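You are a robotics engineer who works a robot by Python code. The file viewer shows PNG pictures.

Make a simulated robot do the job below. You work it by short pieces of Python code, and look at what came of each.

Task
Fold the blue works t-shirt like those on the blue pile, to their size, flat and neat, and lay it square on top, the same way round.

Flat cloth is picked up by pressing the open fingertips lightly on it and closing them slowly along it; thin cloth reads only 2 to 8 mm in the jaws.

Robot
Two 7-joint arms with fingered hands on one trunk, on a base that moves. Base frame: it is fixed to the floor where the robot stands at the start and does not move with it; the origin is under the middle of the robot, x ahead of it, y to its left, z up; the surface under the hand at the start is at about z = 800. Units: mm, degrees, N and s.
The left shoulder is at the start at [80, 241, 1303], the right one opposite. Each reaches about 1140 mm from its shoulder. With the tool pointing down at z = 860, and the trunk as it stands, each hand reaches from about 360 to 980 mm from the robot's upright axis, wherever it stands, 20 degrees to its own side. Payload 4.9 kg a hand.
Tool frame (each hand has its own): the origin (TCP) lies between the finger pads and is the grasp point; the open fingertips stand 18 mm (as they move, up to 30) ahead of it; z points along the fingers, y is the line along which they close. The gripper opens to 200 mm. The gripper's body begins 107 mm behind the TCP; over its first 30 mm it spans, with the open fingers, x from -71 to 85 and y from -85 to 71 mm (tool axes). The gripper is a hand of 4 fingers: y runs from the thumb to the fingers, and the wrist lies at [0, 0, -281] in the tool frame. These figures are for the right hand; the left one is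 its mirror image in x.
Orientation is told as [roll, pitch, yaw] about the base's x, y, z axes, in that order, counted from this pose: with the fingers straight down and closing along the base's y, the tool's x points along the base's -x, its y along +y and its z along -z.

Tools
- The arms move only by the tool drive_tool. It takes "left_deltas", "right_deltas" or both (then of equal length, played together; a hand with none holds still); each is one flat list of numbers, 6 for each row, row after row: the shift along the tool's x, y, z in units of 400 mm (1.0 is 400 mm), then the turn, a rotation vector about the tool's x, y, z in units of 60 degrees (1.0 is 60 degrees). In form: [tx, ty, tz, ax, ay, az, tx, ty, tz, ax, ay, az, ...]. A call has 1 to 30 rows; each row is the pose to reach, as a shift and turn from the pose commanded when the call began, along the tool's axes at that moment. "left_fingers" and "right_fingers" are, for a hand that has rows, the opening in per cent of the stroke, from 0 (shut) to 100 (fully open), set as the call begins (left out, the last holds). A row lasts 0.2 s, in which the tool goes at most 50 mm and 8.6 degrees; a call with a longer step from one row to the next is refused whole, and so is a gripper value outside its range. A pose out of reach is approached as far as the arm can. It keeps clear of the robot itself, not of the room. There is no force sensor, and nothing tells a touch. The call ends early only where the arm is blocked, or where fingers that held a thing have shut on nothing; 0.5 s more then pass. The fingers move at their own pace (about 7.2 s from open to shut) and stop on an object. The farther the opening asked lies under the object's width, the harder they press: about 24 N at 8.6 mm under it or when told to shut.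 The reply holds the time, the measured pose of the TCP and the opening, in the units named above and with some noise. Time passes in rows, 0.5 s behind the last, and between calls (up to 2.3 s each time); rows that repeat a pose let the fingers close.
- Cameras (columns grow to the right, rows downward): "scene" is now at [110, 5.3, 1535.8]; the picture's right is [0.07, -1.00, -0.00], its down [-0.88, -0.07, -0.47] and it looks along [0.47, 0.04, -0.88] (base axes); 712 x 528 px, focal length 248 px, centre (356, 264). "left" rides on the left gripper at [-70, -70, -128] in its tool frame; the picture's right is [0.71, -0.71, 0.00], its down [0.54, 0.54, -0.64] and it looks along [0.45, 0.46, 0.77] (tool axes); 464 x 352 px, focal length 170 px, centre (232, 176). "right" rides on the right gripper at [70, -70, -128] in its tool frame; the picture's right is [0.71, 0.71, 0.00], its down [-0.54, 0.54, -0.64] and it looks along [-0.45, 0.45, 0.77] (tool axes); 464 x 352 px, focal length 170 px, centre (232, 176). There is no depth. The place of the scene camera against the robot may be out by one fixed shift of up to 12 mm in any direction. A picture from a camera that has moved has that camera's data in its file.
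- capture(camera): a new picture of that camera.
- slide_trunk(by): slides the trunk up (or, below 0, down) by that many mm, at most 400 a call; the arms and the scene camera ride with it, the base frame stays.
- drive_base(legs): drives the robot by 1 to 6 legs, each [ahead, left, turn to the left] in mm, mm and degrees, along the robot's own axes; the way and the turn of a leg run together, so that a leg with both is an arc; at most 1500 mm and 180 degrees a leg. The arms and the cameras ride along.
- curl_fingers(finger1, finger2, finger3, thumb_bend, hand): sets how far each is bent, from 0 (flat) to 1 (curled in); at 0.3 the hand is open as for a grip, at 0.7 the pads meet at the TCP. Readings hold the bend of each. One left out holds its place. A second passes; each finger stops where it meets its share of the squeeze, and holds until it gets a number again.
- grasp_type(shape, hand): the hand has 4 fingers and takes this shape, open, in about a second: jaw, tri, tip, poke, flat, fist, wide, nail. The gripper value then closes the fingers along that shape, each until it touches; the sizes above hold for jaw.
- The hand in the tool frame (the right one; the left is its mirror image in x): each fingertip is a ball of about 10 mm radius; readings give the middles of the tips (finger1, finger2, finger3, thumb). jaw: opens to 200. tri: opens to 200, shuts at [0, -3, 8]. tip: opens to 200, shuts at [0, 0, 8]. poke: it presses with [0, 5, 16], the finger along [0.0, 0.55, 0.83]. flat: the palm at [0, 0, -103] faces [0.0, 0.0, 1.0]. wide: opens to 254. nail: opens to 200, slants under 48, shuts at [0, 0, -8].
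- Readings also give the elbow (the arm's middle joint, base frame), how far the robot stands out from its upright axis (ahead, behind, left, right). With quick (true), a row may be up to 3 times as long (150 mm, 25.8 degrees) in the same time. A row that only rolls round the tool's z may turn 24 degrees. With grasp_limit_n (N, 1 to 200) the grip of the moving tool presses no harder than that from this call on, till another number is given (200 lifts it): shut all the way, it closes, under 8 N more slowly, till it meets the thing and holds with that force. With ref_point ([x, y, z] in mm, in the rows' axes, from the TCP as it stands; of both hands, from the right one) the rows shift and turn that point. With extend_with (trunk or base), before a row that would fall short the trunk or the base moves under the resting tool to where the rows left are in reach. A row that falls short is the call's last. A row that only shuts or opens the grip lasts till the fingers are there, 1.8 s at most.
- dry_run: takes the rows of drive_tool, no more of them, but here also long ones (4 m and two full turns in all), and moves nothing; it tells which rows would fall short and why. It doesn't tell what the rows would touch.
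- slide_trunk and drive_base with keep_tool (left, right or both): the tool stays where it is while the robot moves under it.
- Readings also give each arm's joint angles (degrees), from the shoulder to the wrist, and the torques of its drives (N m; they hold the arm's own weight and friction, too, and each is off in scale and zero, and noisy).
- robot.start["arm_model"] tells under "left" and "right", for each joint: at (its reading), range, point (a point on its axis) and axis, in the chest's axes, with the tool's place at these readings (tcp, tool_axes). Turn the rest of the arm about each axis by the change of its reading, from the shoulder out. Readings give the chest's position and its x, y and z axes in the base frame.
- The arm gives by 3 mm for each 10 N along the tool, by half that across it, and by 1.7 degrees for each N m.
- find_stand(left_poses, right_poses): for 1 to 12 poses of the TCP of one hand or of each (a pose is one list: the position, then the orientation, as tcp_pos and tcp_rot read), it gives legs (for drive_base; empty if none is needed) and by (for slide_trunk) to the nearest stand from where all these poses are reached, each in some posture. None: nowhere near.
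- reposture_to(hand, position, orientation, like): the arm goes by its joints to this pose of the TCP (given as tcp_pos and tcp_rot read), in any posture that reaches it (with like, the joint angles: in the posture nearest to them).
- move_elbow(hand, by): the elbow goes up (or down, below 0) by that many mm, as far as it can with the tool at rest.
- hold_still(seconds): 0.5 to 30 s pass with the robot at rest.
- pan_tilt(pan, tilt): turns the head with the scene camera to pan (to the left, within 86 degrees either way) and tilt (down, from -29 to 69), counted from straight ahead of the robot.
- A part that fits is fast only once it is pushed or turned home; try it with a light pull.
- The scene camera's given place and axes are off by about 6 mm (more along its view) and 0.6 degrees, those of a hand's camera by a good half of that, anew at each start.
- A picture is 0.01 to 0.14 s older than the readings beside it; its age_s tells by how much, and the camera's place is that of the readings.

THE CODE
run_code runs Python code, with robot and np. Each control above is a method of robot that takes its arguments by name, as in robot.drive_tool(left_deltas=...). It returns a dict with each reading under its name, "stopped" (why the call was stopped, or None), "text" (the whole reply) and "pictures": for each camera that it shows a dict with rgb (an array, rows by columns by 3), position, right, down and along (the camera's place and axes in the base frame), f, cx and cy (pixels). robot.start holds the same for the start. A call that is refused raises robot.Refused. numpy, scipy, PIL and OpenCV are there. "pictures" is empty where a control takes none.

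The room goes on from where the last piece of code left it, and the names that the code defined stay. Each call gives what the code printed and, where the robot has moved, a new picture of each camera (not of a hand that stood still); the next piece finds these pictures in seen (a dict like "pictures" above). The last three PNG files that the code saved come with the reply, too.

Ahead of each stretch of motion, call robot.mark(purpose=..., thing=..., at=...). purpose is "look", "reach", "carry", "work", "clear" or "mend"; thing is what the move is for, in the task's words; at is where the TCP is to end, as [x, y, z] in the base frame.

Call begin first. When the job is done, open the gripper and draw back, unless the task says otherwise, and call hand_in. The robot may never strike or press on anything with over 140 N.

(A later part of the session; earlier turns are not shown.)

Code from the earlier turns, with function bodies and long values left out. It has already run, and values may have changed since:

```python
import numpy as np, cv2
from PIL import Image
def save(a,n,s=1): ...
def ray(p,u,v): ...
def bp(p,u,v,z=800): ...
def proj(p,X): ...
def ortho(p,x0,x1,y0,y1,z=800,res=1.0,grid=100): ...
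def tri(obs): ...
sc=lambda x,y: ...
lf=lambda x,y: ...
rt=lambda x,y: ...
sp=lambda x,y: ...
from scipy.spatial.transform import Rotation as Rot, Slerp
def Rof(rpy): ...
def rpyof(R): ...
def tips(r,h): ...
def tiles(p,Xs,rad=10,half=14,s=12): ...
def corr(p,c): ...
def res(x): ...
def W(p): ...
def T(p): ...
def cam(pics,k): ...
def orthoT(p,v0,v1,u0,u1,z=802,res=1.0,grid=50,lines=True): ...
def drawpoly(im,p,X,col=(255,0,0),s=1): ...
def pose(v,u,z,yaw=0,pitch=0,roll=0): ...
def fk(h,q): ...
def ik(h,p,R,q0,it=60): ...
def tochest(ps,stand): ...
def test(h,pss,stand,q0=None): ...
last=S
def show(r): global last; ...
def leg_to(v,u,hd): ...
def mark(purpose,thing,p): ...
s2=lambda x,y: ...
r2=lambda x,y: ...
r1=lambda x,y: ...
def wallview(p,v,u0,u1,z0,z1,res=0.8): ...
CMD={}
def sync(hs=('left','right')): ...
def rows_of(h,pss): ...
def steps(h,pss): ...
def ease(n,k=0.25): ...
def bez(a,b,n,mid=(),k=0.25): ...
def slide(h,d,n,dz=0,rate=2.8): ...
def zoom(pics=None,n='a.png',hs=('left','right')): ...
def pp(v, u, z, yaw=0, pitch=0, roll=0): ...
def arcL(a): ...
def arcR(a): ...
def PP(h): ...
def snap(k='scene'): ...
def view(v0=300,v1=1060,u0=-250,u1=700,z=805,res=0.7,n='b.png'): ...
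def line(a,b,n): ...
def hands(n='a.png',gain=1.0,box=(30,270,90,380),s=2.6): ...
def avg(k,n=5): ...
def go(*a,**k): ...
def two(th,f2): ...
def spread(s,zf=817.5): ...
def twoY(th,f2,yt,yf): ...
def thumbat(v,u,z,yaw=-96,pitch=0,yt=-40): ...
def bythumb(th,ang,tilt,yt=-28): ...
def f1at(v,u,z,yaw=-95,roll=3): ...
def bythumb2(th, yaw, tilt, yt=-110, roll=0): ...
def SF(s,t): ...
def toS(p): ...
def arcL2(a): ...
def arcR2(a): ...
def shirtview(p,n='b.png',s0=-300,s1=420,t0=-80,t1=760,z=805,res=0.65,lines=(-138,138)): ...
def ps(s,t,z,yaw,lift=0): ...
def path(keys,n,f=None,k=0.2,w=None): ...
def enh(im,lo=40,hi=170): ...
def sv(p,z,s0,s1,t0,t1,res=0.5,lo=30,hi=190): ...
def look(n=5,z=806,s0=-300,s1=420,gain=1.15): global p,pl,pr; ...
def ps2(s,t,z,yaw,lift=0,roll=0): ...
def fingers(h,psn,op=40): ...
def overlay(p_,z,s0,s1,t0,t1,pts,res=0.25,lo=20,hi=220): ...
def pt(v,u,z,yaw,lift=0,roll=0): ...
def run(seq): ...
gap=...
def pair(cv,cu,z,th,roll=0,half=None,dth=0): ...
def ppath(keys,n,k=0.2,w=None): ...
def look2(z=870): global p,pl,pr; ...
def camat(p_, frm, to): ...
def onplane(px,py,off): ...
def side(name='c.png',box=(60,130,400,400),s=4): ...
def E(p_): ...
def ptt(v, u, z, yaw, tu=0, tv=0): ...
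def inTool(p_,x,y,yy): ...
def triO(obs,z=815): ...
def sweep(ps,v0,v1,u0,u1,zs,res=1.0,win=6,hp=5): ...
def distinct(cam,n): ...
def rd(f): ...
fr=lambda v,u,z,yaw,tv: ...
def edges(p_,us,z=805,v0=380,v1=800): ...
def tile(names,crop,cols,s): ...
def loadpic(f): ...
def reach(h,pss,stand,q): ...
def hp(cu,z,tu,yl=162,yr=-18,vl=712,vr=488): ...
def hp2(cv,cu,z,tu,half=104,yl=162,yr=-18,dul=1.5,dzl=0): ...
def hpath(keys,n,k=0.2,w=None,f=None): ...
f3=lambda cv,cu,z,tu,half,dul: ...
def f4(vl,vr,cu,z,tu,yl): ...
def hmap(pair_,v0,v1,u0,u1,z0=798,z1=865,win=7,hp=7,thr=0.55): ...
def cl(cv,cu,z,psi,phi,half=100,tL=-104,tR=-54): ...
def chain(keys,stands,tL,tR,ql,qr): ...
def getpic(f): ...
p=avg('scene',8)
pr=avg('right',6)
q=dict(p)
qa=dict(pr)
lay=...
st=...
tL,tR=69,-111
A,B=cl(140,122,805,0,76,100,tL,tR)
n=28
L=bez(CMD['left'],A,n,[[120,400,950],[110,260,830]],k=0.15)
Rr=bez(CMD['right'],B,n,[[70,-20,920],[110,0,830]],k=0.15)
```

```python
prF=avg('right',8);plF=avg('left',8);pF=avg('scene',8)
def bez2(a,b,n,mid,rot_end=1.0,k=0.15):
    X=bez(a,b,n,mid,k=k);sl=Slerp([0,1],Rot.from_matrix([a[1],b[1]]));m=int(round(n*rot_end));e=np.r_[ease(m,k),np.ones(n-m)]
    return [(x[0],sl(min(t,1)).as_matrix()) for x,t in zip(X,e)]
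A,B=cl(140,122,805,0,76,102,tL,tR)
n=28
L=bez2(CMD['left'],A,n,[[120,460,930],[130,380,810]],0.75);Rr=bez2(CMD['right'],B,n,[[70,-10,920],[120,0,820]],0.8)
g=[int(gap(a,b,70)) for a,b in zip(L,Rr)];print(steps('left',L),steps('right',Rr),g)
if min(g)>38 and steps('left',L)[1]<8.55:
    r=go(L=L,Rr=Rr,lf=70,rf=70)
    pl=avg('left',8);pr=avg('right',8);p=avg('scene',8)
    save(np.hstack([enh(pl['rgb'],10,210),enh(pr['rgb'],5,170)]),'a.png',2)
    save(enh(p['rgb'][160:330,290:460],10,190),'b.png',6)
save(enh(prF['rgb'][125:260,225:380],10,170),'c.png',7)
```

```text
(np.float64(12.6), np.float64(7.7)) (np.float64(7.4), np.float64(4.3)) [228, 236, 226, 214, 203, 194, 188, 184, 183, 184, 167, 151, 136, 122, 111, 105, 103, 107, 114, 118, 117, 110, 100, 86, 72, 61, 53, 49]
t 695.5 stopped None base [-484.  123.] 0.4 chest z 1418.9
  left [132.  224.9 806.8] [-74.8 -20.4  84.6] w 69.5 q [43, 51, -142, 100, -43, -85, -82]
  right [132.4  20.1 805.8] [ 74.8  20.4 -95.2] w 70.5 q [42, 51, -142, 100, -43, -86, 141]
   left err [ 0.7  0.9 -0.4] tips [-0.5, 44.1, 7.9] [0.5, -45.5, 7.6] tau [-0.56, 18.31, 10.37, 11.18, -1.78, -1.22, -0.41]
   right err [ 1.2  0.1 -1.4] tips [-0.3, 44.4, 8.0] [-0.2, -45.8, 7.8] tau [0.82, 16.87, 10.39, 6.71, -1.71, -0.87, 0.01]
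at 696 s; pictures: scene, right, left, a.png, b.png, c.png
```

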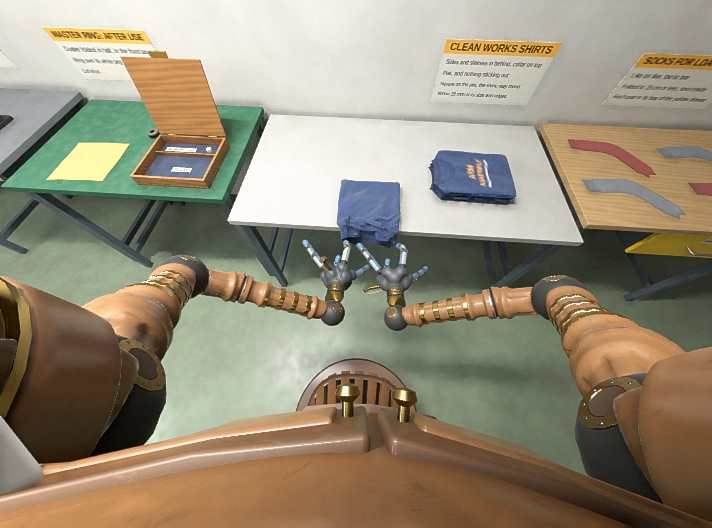

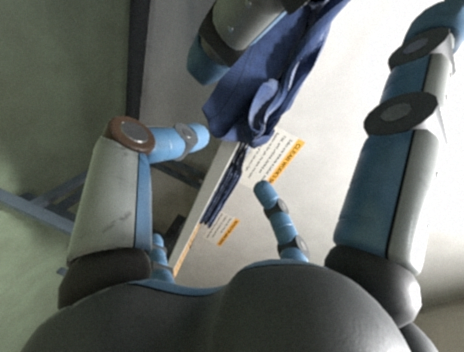

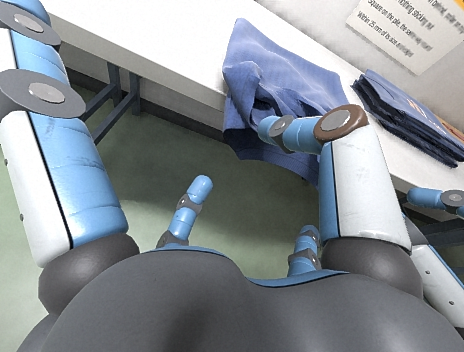

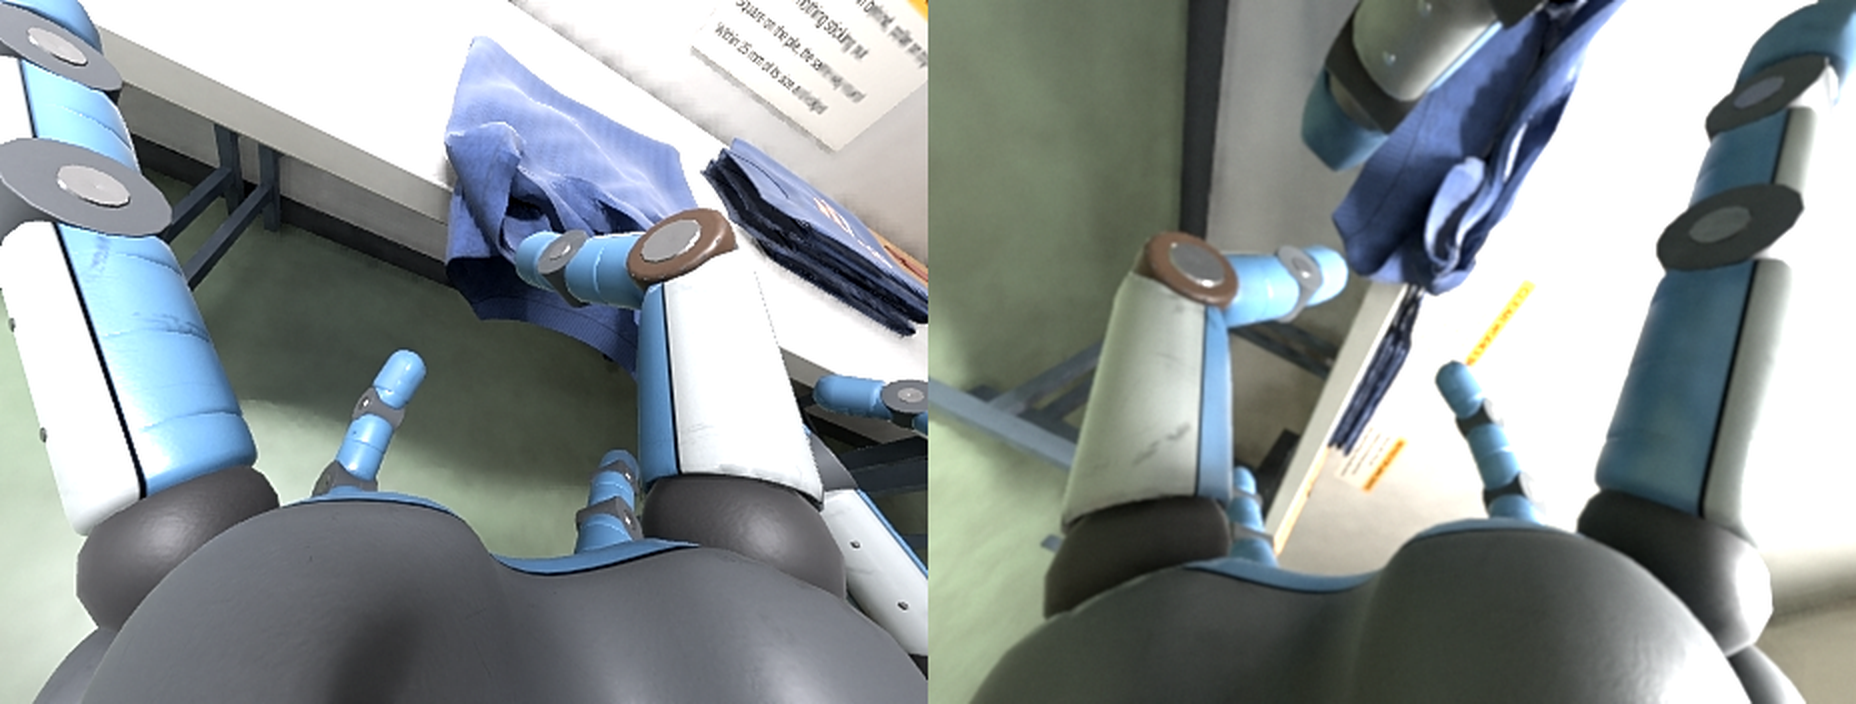

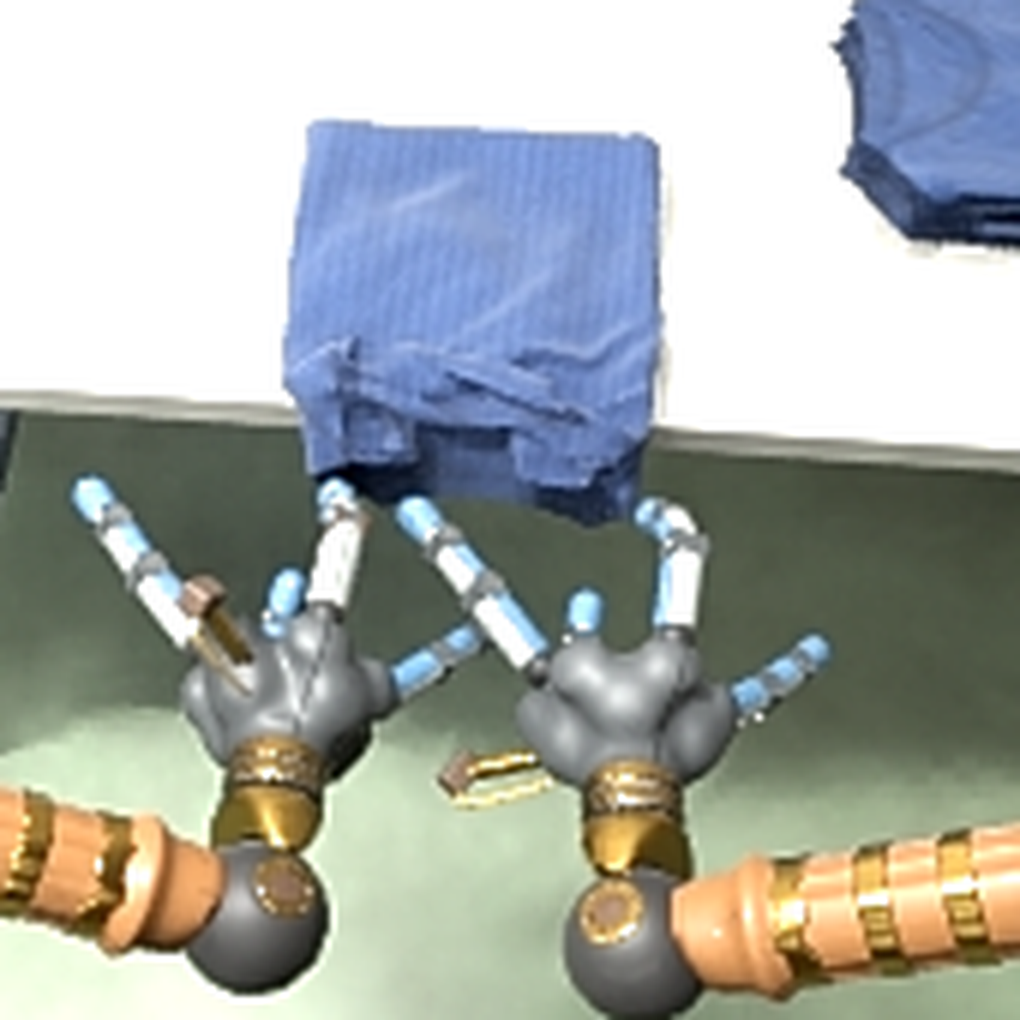

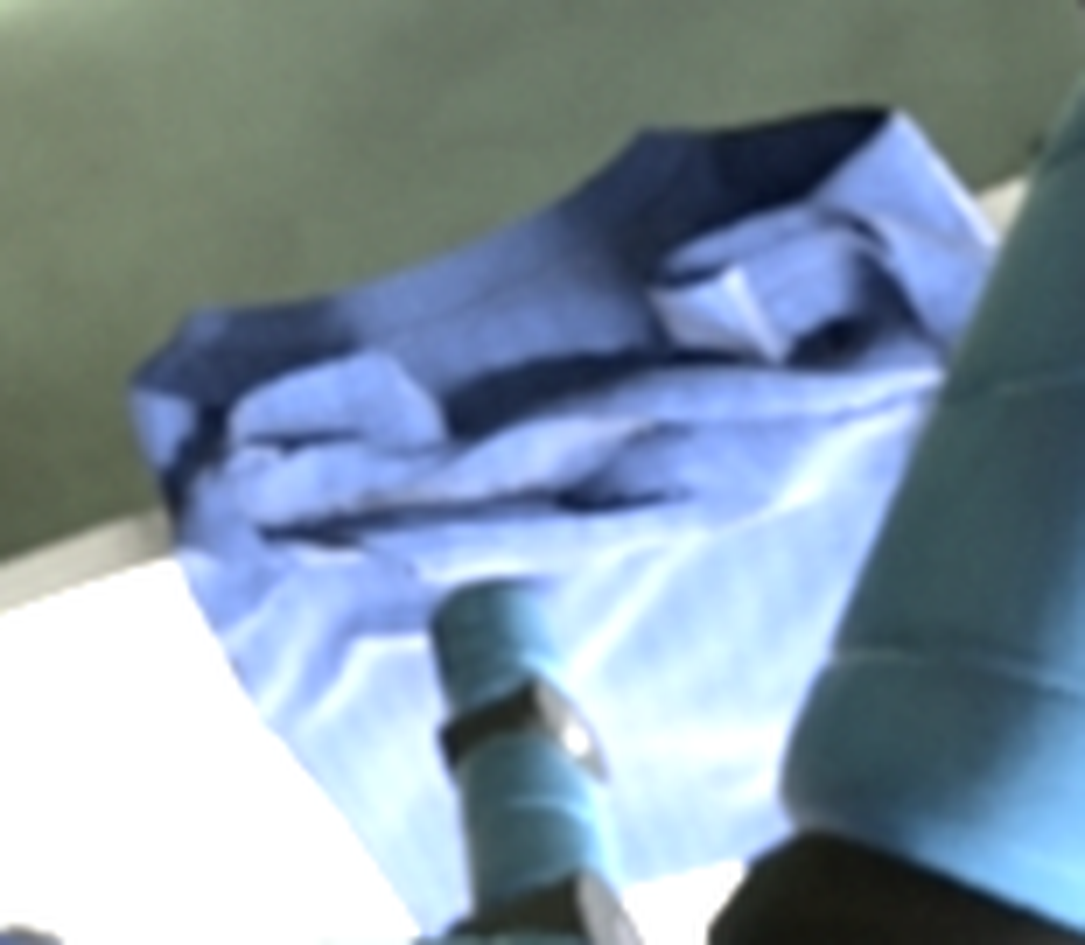

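```python
import time
pl=avg('left');pr=avg('right');p=avg('scene')
save(pl['rgb'],'a.png',2.5);save(pr['rgb'],'b.png',2.5);save(p['rgb'],'c.png',2)
for q in (pl,pr,p): print(T(q['position']).round(0))
show(last)
for h in ('left','right'):
    print([k for k in last if k.startswith(h)])
```

```text
[ 31. 264. 925.]
[ -3. 111. 795.]
[-373.  127. 1655.]
t 695.5 stopped None base [-484.  123.] 0.4 chest z 1418.9
  left [132.  224.9 806.8] [-74.8 -20.4  84.6] w 69.5 q [43, 51, -142, 100, -43, -85, -82]
  right [132.4  20.1 805.8] [ 74.8  20.4 -95.2] w 70.5 q [42, 51, -142, 100, -43, -86, 141]
['left_tcp_pos', 'left_tcp_rot', 'left_grip_width', 'left_shape', 'left_bend', 'left_fingertips', 'left_joint angles', 'left_joint torques', 'left_elbow', "left joints allow a turn about the tool's z of"]
['right_tcp_pos', 'right_tcp_rot', 'right_grip_width', 'right_shape', 'right_bend', 'right_fingertips', 'right_joint angles', 'right_joint torques', 'right_elbow', "right joints allow a turn about the tool's z of"]
at 696 s; pictures: a.png, b.png, c.png
```

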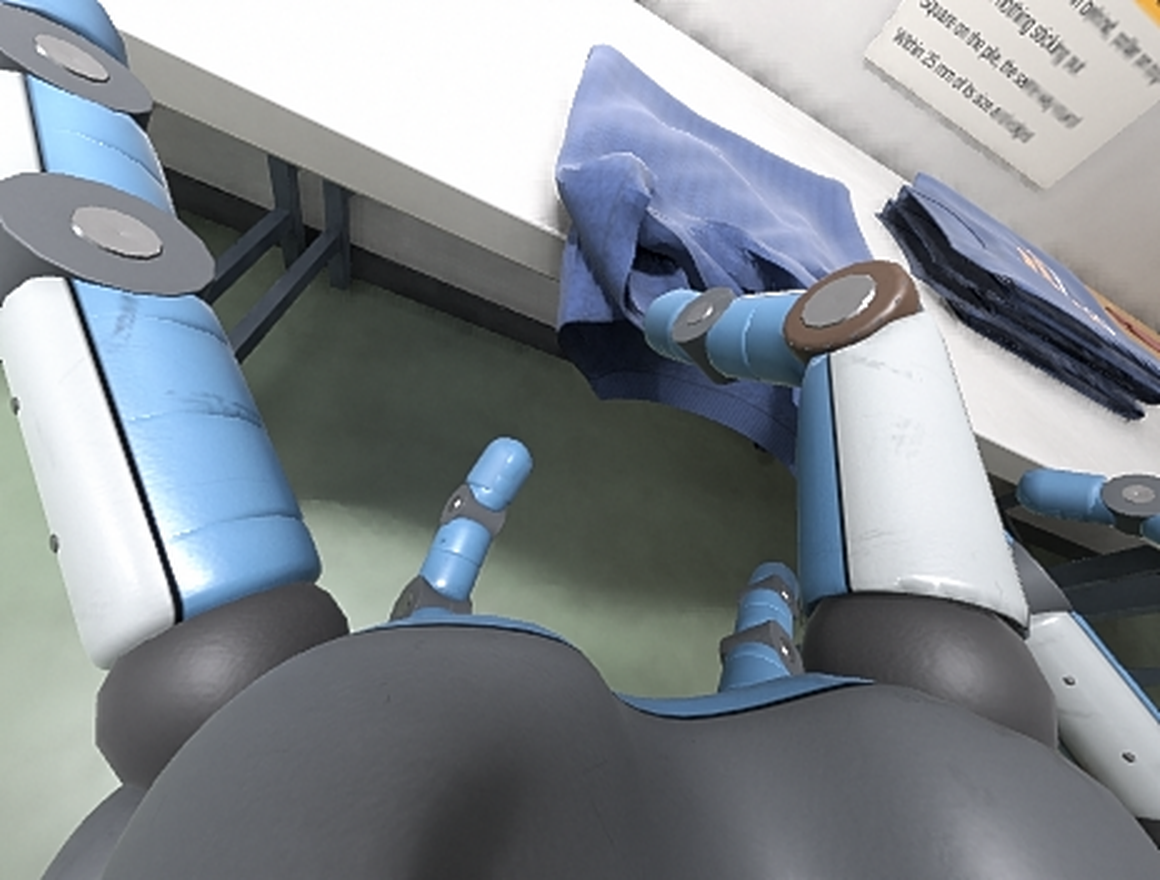

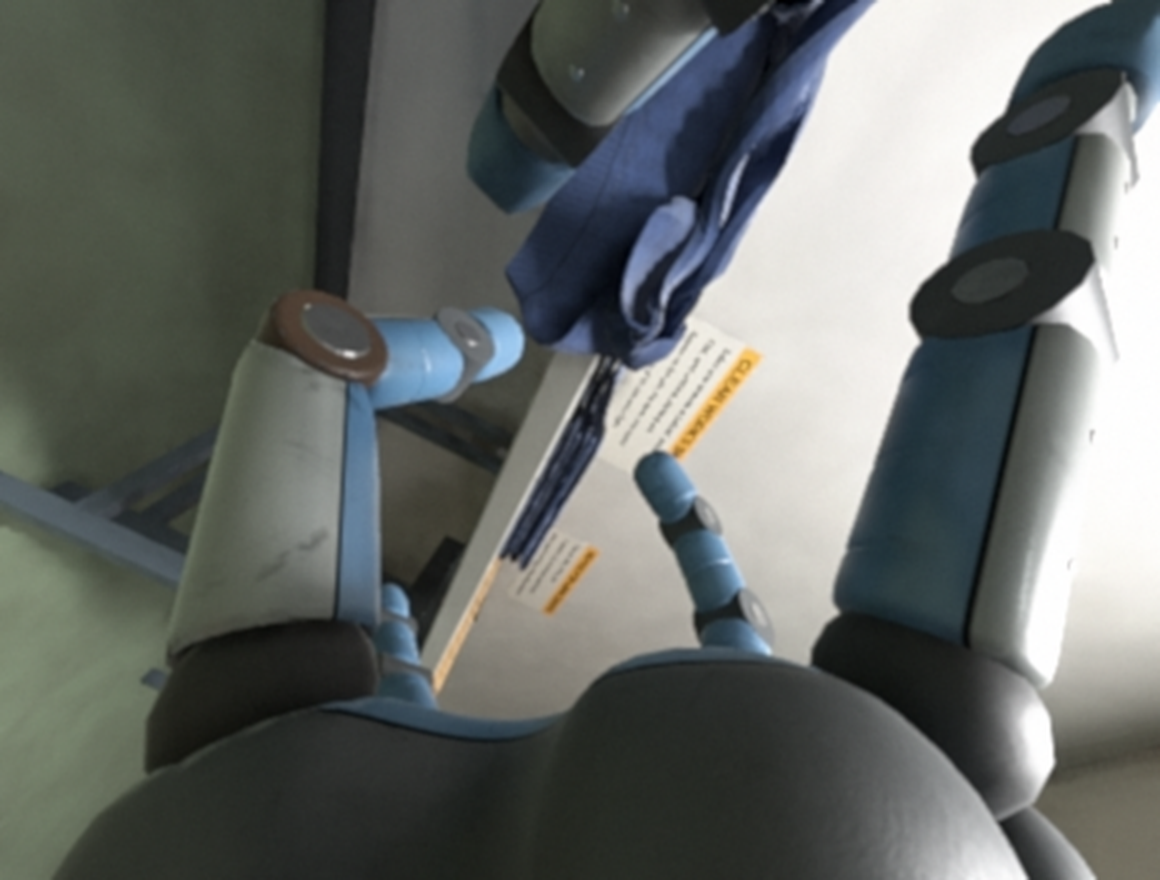

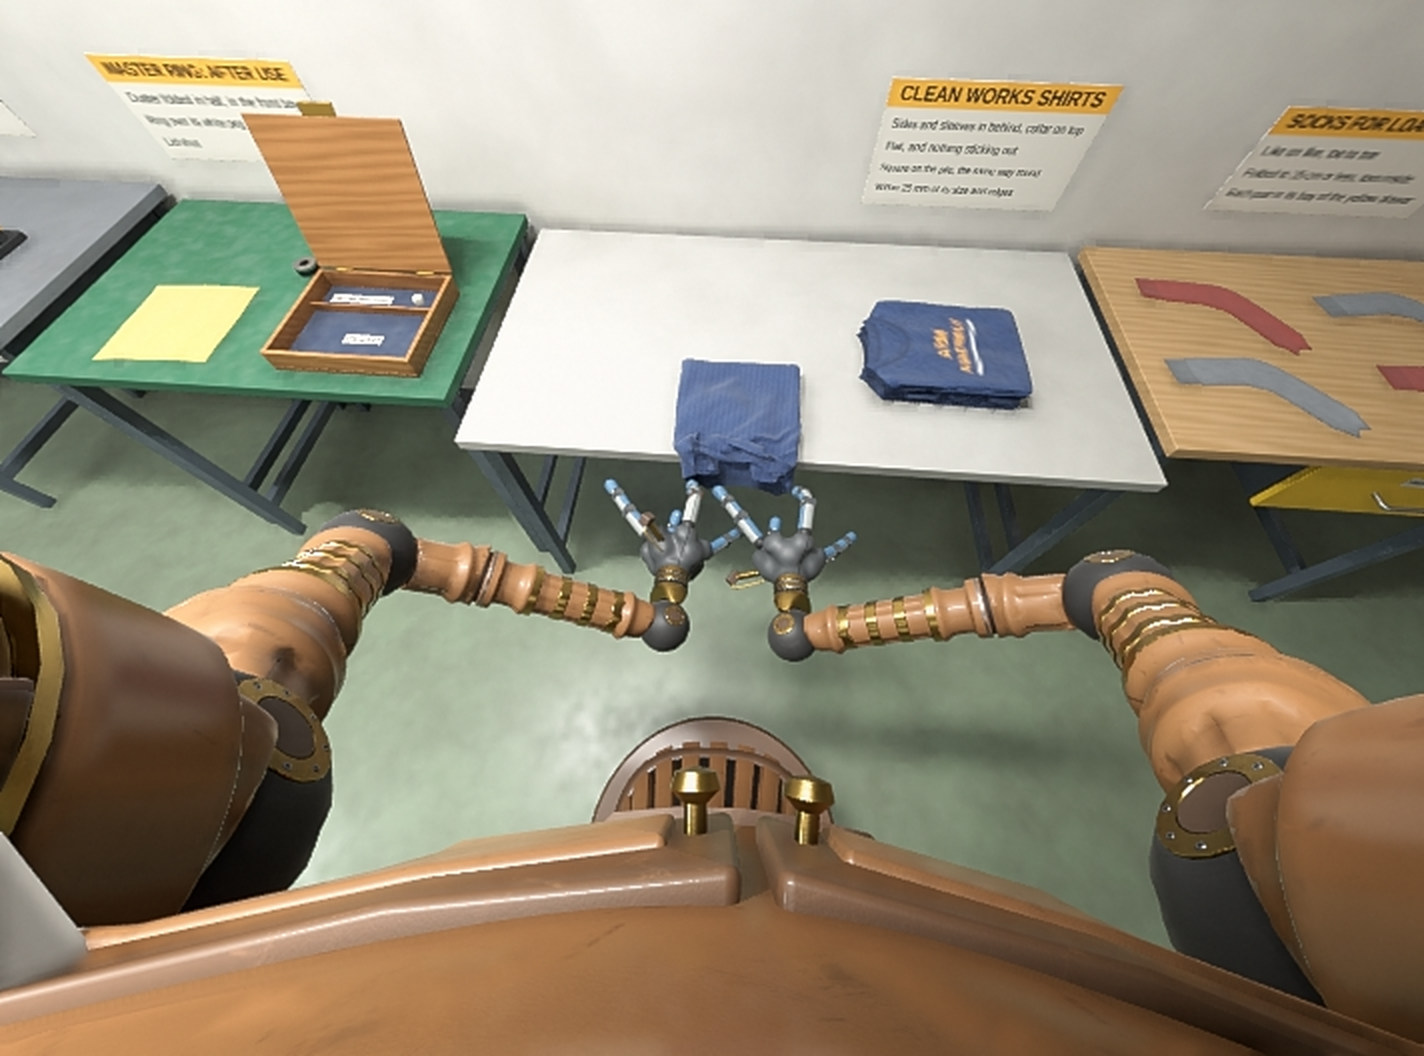

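View /tmp

```text
4.0K	/tmp
```

```python
def crop(pp,x0,y0,x1,y1,s=6,g=0.7):
    a=pp['rgb'][y0:y1,x0:x1].astype(float)/255
    a=(a**g*255).astype(np.uint8)
    im=np.array(Image.fromarray(a).resize(((x1-x0)*s,(y1-y0)*s),Image.BICUBIC))
    for x in range((x0//10+1)*10,x1,10):
        cv2.putText(im,str(x),((x-x0)*s-12,12),0,0.4,(255,0,0),1);cv2.line(im,((x-x0)*s,14),((x-x0)*s,22),(255,0,0),1)
    for y in range((y0//10+1)*10,y1,10):
        cv2.putText(im,str(y),(0,(y-y0)*s+4),0,0.4,(255,0,0),1);cv2.line(im,(26,(y-y0)*s),(34,(y-y0)*s),(255,0,0),1)
    return im
save(crop(pr,180,0,360,170,6,0.6),'a.png');save(crop(pl,200,10,370,200,6,0.7),'b.png');save(crop(p,325,170,415,260,11,0.7),'c.png')
print(T(prF['position']).round(),T(plF['position']).round(),T(pF['position']).round())
for h in ('left','right'): print(h,T(np.array(last[h+'_fingertips'])).round(0) if not isinstance(last[h+'_fingertips'],dict) else {k:T(v).round(0) for k,v in last[h+'_fingertips'].items()})
```

```text
[ -36.  113. 1066.] [  16.  517. 1085.] [-372.  129. 1655.]
left [[-136.  -55.  -13.]
 [ -17.   41.    8.]
 [ 130.   54.   -8.]
 [  18.  -42.    8.]]
right [[ 133.   54.  -12.]
 [ -17.   41.    8.]
 [-135.  -55.  -13.]
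 [  17.  -42.    8.]]
at 696 s; pictures: a.png, b.png, c.png
```

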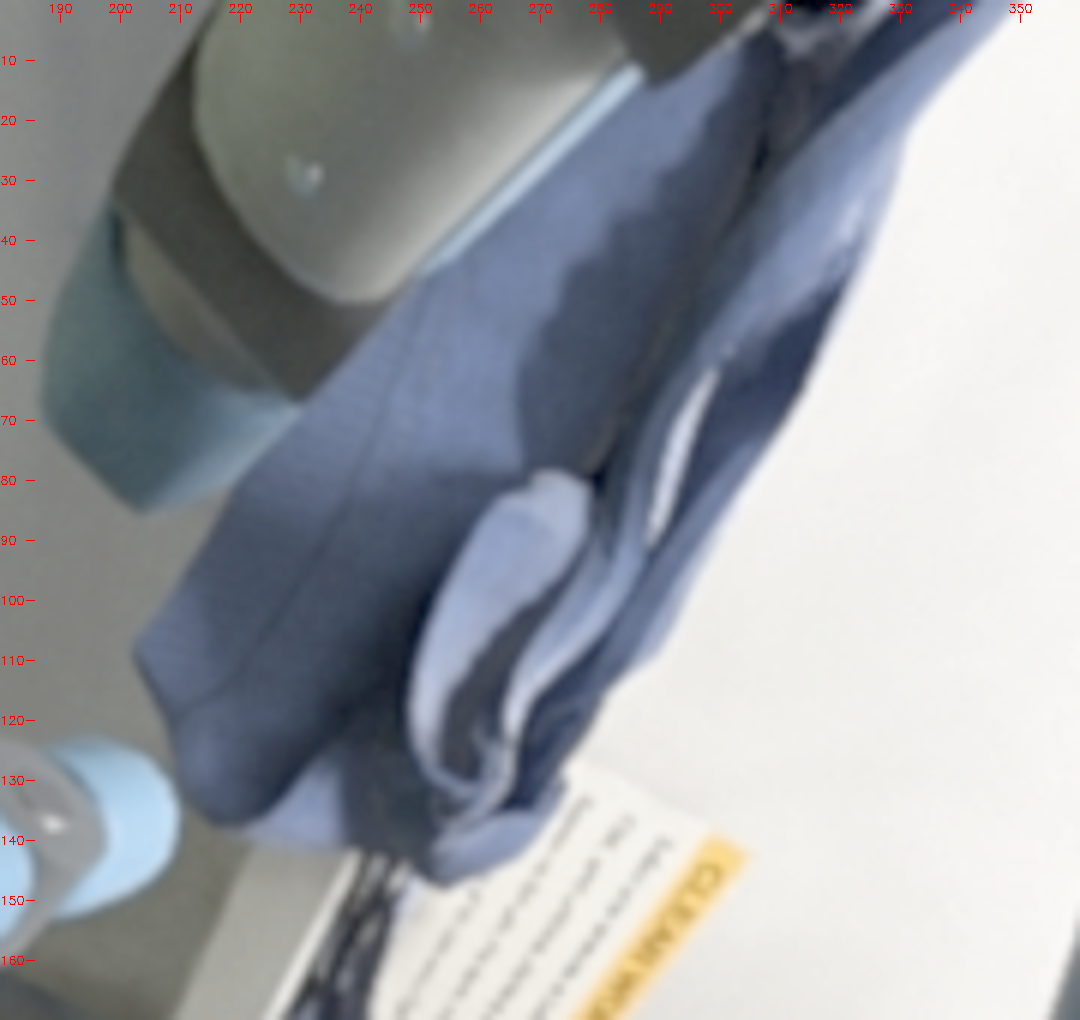

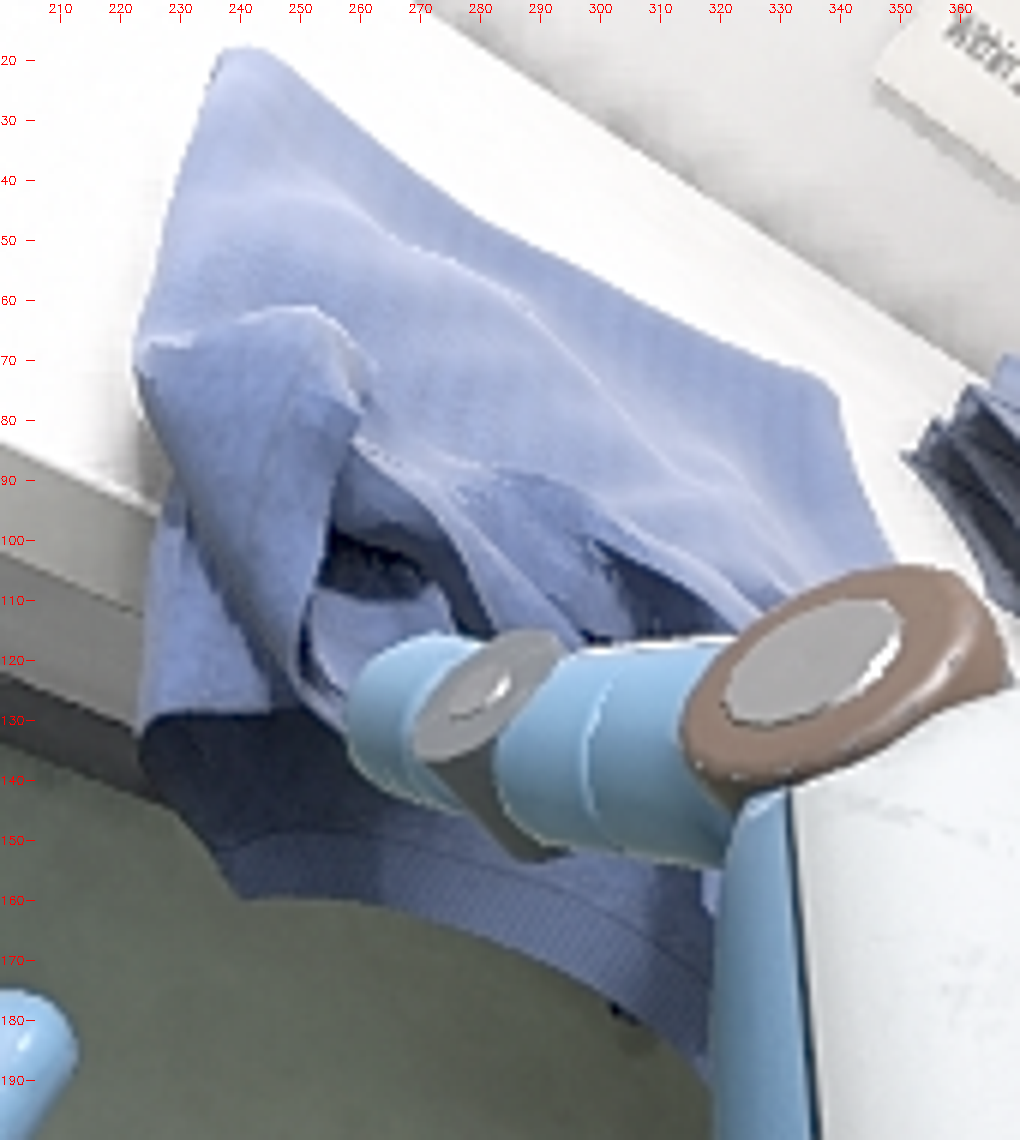

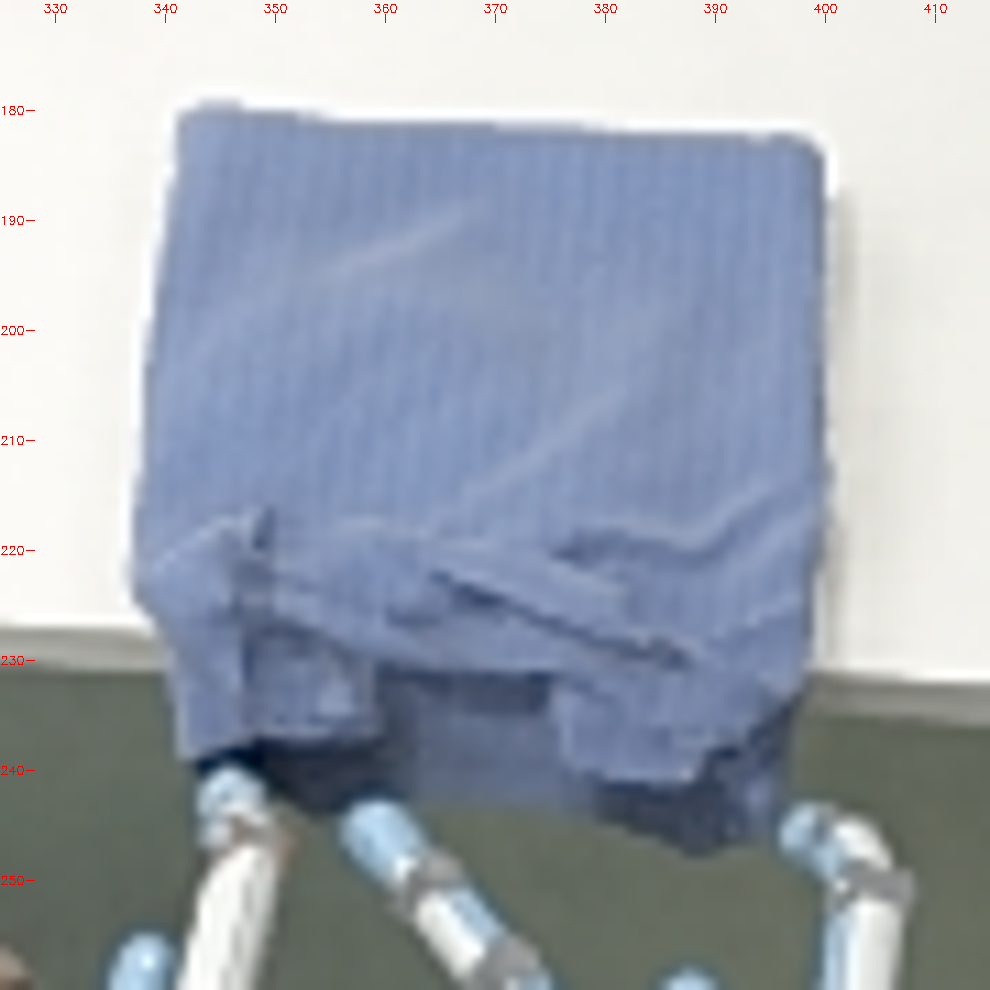

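```python
def tt(name,obs):
    X,res=tri(obs);print(name,T(X).round(0),res)
tt('R collar tip',[(pr,202,109),(p,389,248)])
tt('R shoulder',[(pr,219,138),(p,396,245.5)])
tt('L shoulder',[(pl,223,133),(p,341.5,239)])
tt('L collar tip',[(pl,240,160),(p,355,244)])
tt('L collar tip b',[(pl,240,160),(p,353,243.5)])
tt('L flap end',[(pl,244,128),(p,347,237.5)])
tt('R flap curl',[(pr,273,79),(p,377,240)])
tt('L lip top',[(pl,252,61),(p,349,217)])
tt('L lip corner',[(pl,223,69),(p,337.5,222)])
save(crop(prF,120,0,330,200,5,0.7),'a.png');save(crop(plF,150,0,380,220,5,0.7),'b.png')
print(T(W([0,0,0])))
def tipsT(h,pose=None):
    P_,R_=pose or CMD[h]
    return T(P_+np.array(last[h+'_fingertips'])@R_.T)
print(tipsT('left').round(),tipsT('right').round())
```

```text
R collar tip [212.  30. 734.] [array([ 0.3, -0.5]), array([0.1, 0.1])]
R shoulder [206.   6. 769.] [array([-0.5,  0.7]), array([-0.2, -0.2])]
L shoulder [213. 235. 777.] [array([-1.1, -1.9]), array([0.5, 0.5])]
L collar tip [232. 182. 718.] [array([-0. , -0.1]), array([0., 0.])]
L collar tip b [222. 188. 732.] [array([-0.4, -1.9]), array([0.3, 0.7])]
L flap end [210. 213. 798.] [array([-0.1, -0.3]), array([0.1, 0.1])]
R flap curl [208.  92. 797.] [array([-2.2,  4.3]), array([-1.1, -0.1])]
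L lip top [290. 219. 839.] [array([4.7, 5.6]), array([-2. , -0.9])]
L lip corner [267. 259. 825.] [array([0.9, 0.9]), array([-0.3, -0.1])]
[0. 0. 0.]
[[131. 361. 861.]
 [129. 240. 765.]
 [111.  93. 760.]
 [149. 207. 846.]] [[ 132.  154.  860.]
 [ 149.    4.  845.]
 [ 106. -116.  759.]
 [ 128.   36.  764.]]
at 696 s; pictures: a.png, b.png
```

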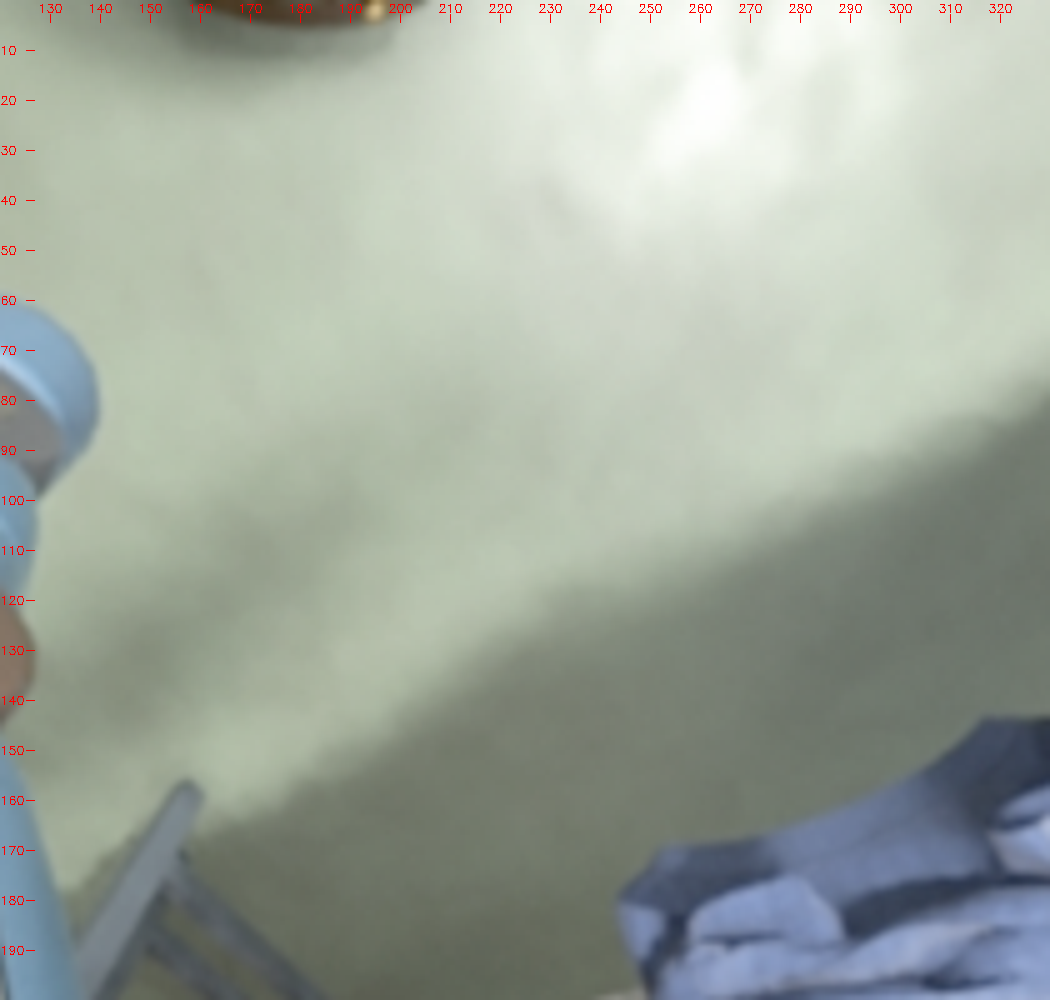

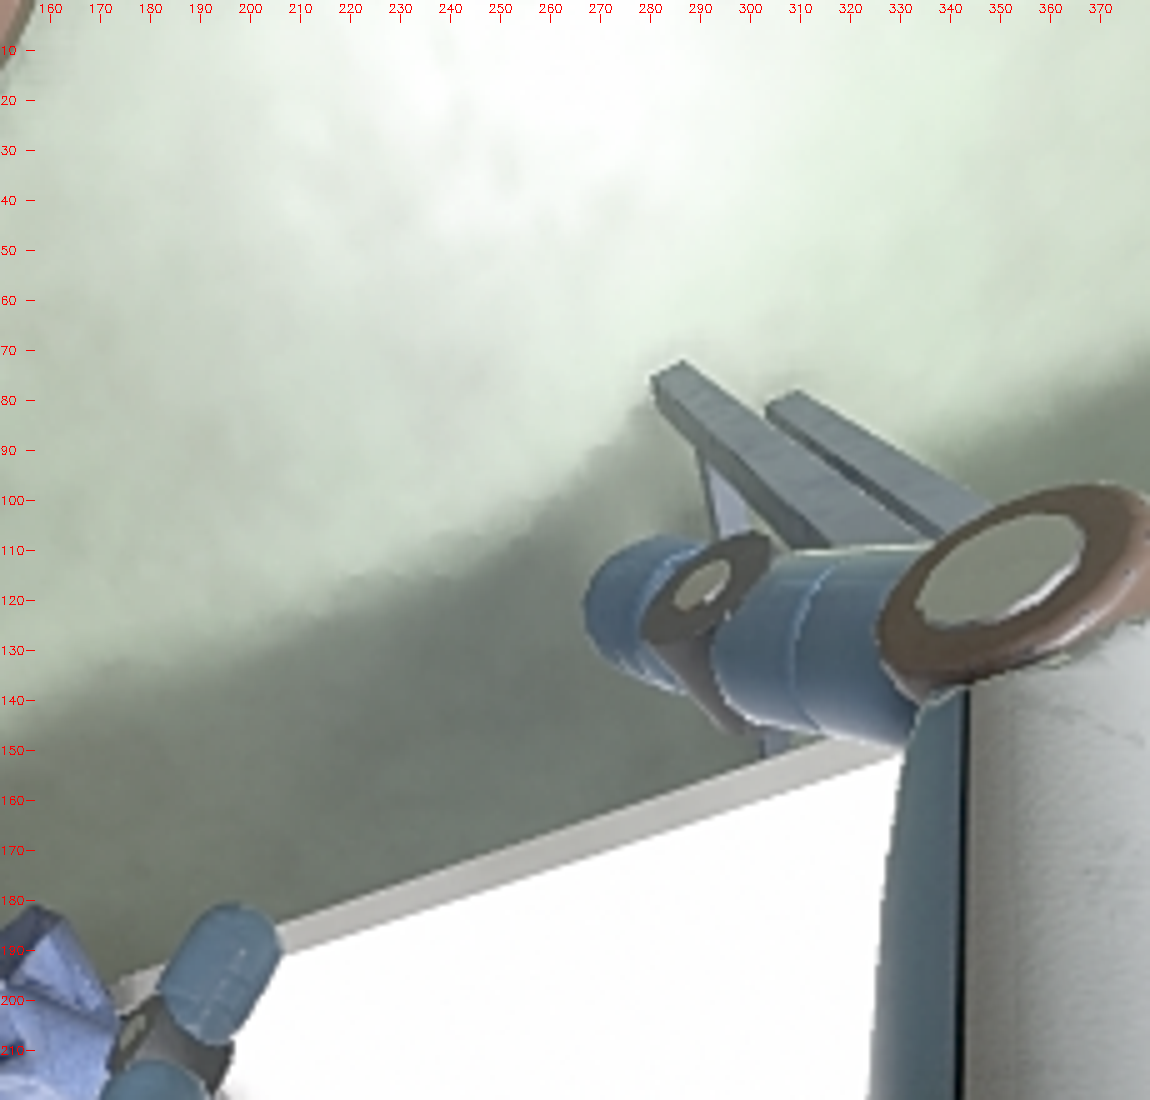

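```python
def g(im,gg=0.7): return ((im/255.)**gg*255).astype(np.uint8)
ims=[g(orthoT(q,160,340,-40,300,812,0.33,grid=20)) for q in (p,prF)]
save(np.vstack(ims),'a.png')
ims=[g(orthoT(q,160,340,-40,300,812,0.33,grid=20)) for q in (pl,plF)]
save(np.vstack(ims),'b.png')
tt('neck mid',[(pl,290,168),(p,368,243)])
tt('neck mid',[(pl,300,174),(p,371,243)])
```

```text
neck mid [203. 123. 773.] [array([-0.1, -2. ]), array([0.2, 0.7])]
neck mid [197. 110. 778.] [array([-0., -4.]), array([0.4, 1.4])]
at 696 s; pictures: a.png, b.png
```

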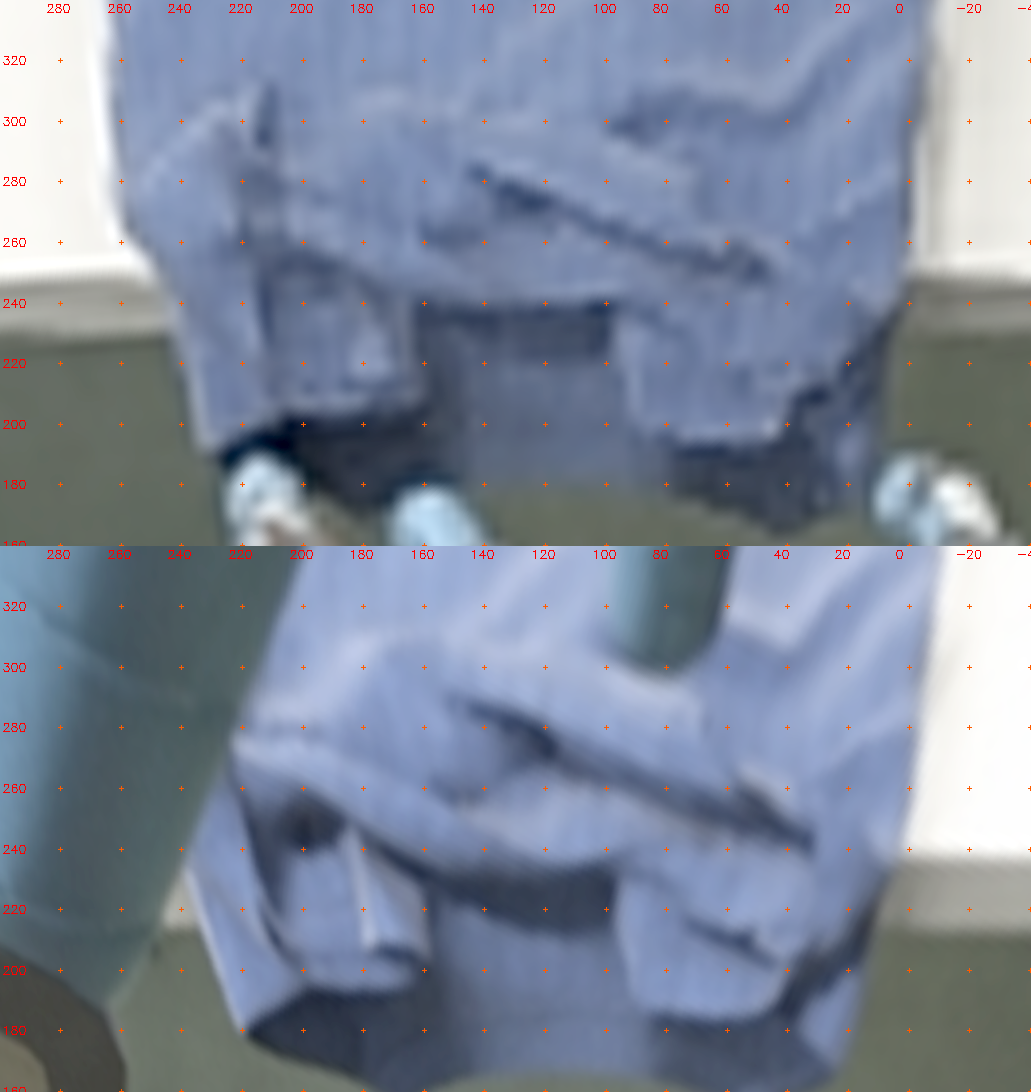

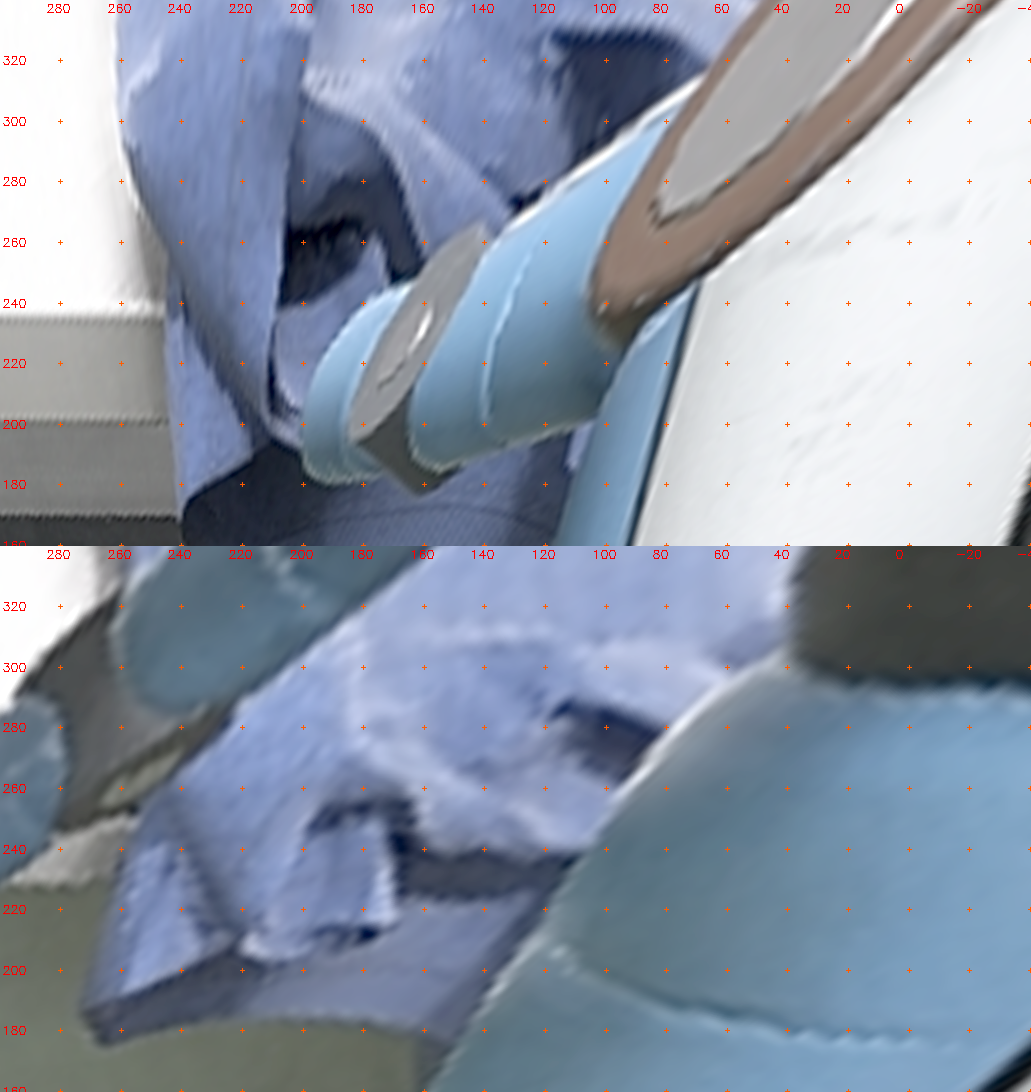

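```python
F=lambda *k: cl(*k,tL=69,tR=-111)
A,B=hpath([(140,122,805,0,76,102),(160,122,793,0,76,102),(195,123,787,0,76,101),(249,124,787,0,76,98)],22,k=0.25,w=[0,0.35,0.62,1],f=F)
print(steps('left',A),steps('right',B),gap(A[-1],B[-1],140),gap(*F(244,124,807,0,76,94),8))
print(go(A,B,lf=140,rf=140,dry=True))
mark('reach','blue works t-shirt',[249,124,787])
r=go(A,B,lf=140,rf=140)
print(tipsT('left').round(),tipsT('right').round())
```

```text
(np.float64(8.4), np.float64(0.0)) (np.float64(8.4), np.float64(0.0)) 37.0 42.0
[(np.float64(8.4), np.float64(0.0)), (np.float64(8.4), np.float64(0.0))]
every row is in reach
left fingertips at the last pose, as now bent (base frame): [[359.0, 240.0, 843.0], [311.0, 130.0, 747.0], [239.0, 1.0, 742.0], [318.0, 93.0, 827.0]]
right fingertips at the last pose, as now bent (base frame): [[285.0, 57.0, 841.0], [244.0, -88.0, 826.0], [158.0, -183.0, 740.0], [237.0, -51.0, 745.0]]
None
t 701.0 stopped None base [-484.  123.] 0.4 chest z 1419.2
  left [241.1 222.  788.5] [-74.8 -20.4  84.6] w 139.9 q [36, 51, -132, 86, -39, -73, -79]
  right [241.2  26.4 787.6] [ 74.8  20.4 -95.2] w 138.4 q [40, 47, -129, 86, -44, -70, 139]
   left err [ 0.8  0.  -0.7] tips [0.3, 79.7, 8.0] [0.2, -80.5, 8.2] tau [-0.4, 22.97, 12.07, 10.0, -1.59, -1.3, -0.42]
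   right err [ 0.9  0.4 -1.6] tips [0.8, 79.0, 8.1] [-0.3, -78.9, 7.6] tau [0.97, 19.0, 11.21, 5.55, -1.66, -0.77, -0.02]
[[240. 359. 843.]
 [230. 250. 715.]
 [220.  91. 742.]
 [266. 193. 860.]] [[ 241.  160.  842.]
 [ 266.   -2.  859.]
 [ 215. -110.  741.]
 [ 230.   54.  716.]]
at 701 s; pictures: scene, right, left
```

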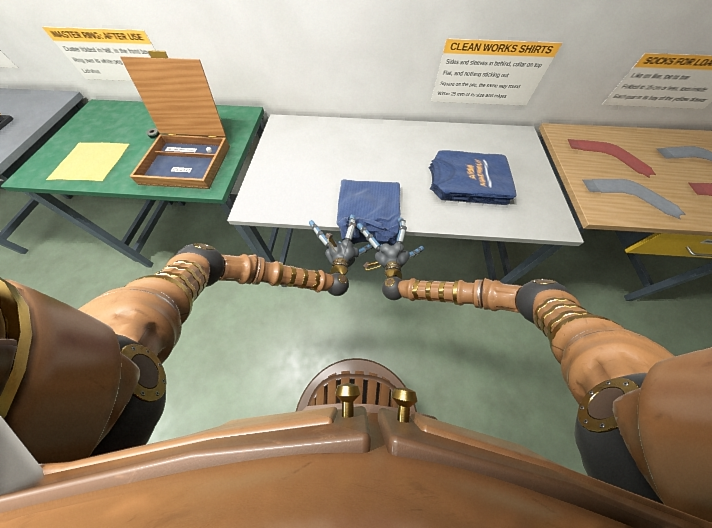

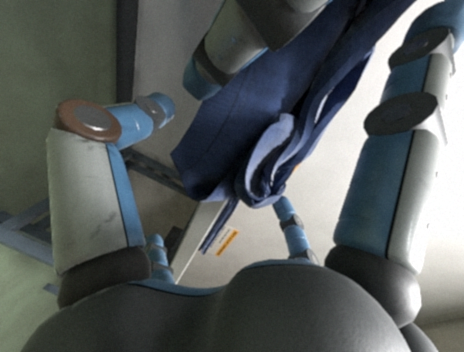

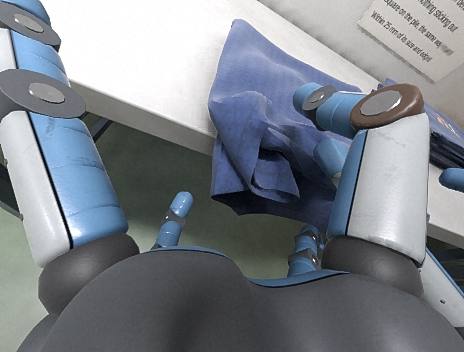

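```python
pl0,pr0=pl,pr
pl=avg('left');pr=avg('right');p=avg('scene')
save(crop(pr,150,0,390,230,5,0.6),'a.png');save(crop(pl,160,60,370,260,5,0.7),'b.png')
print(T(pl['position']).round(),T(pr['position']).round())
```

```text
[140. 261. 906.] [106. 117. 777.]
at 701 s; pictures: a.png, b.png
```

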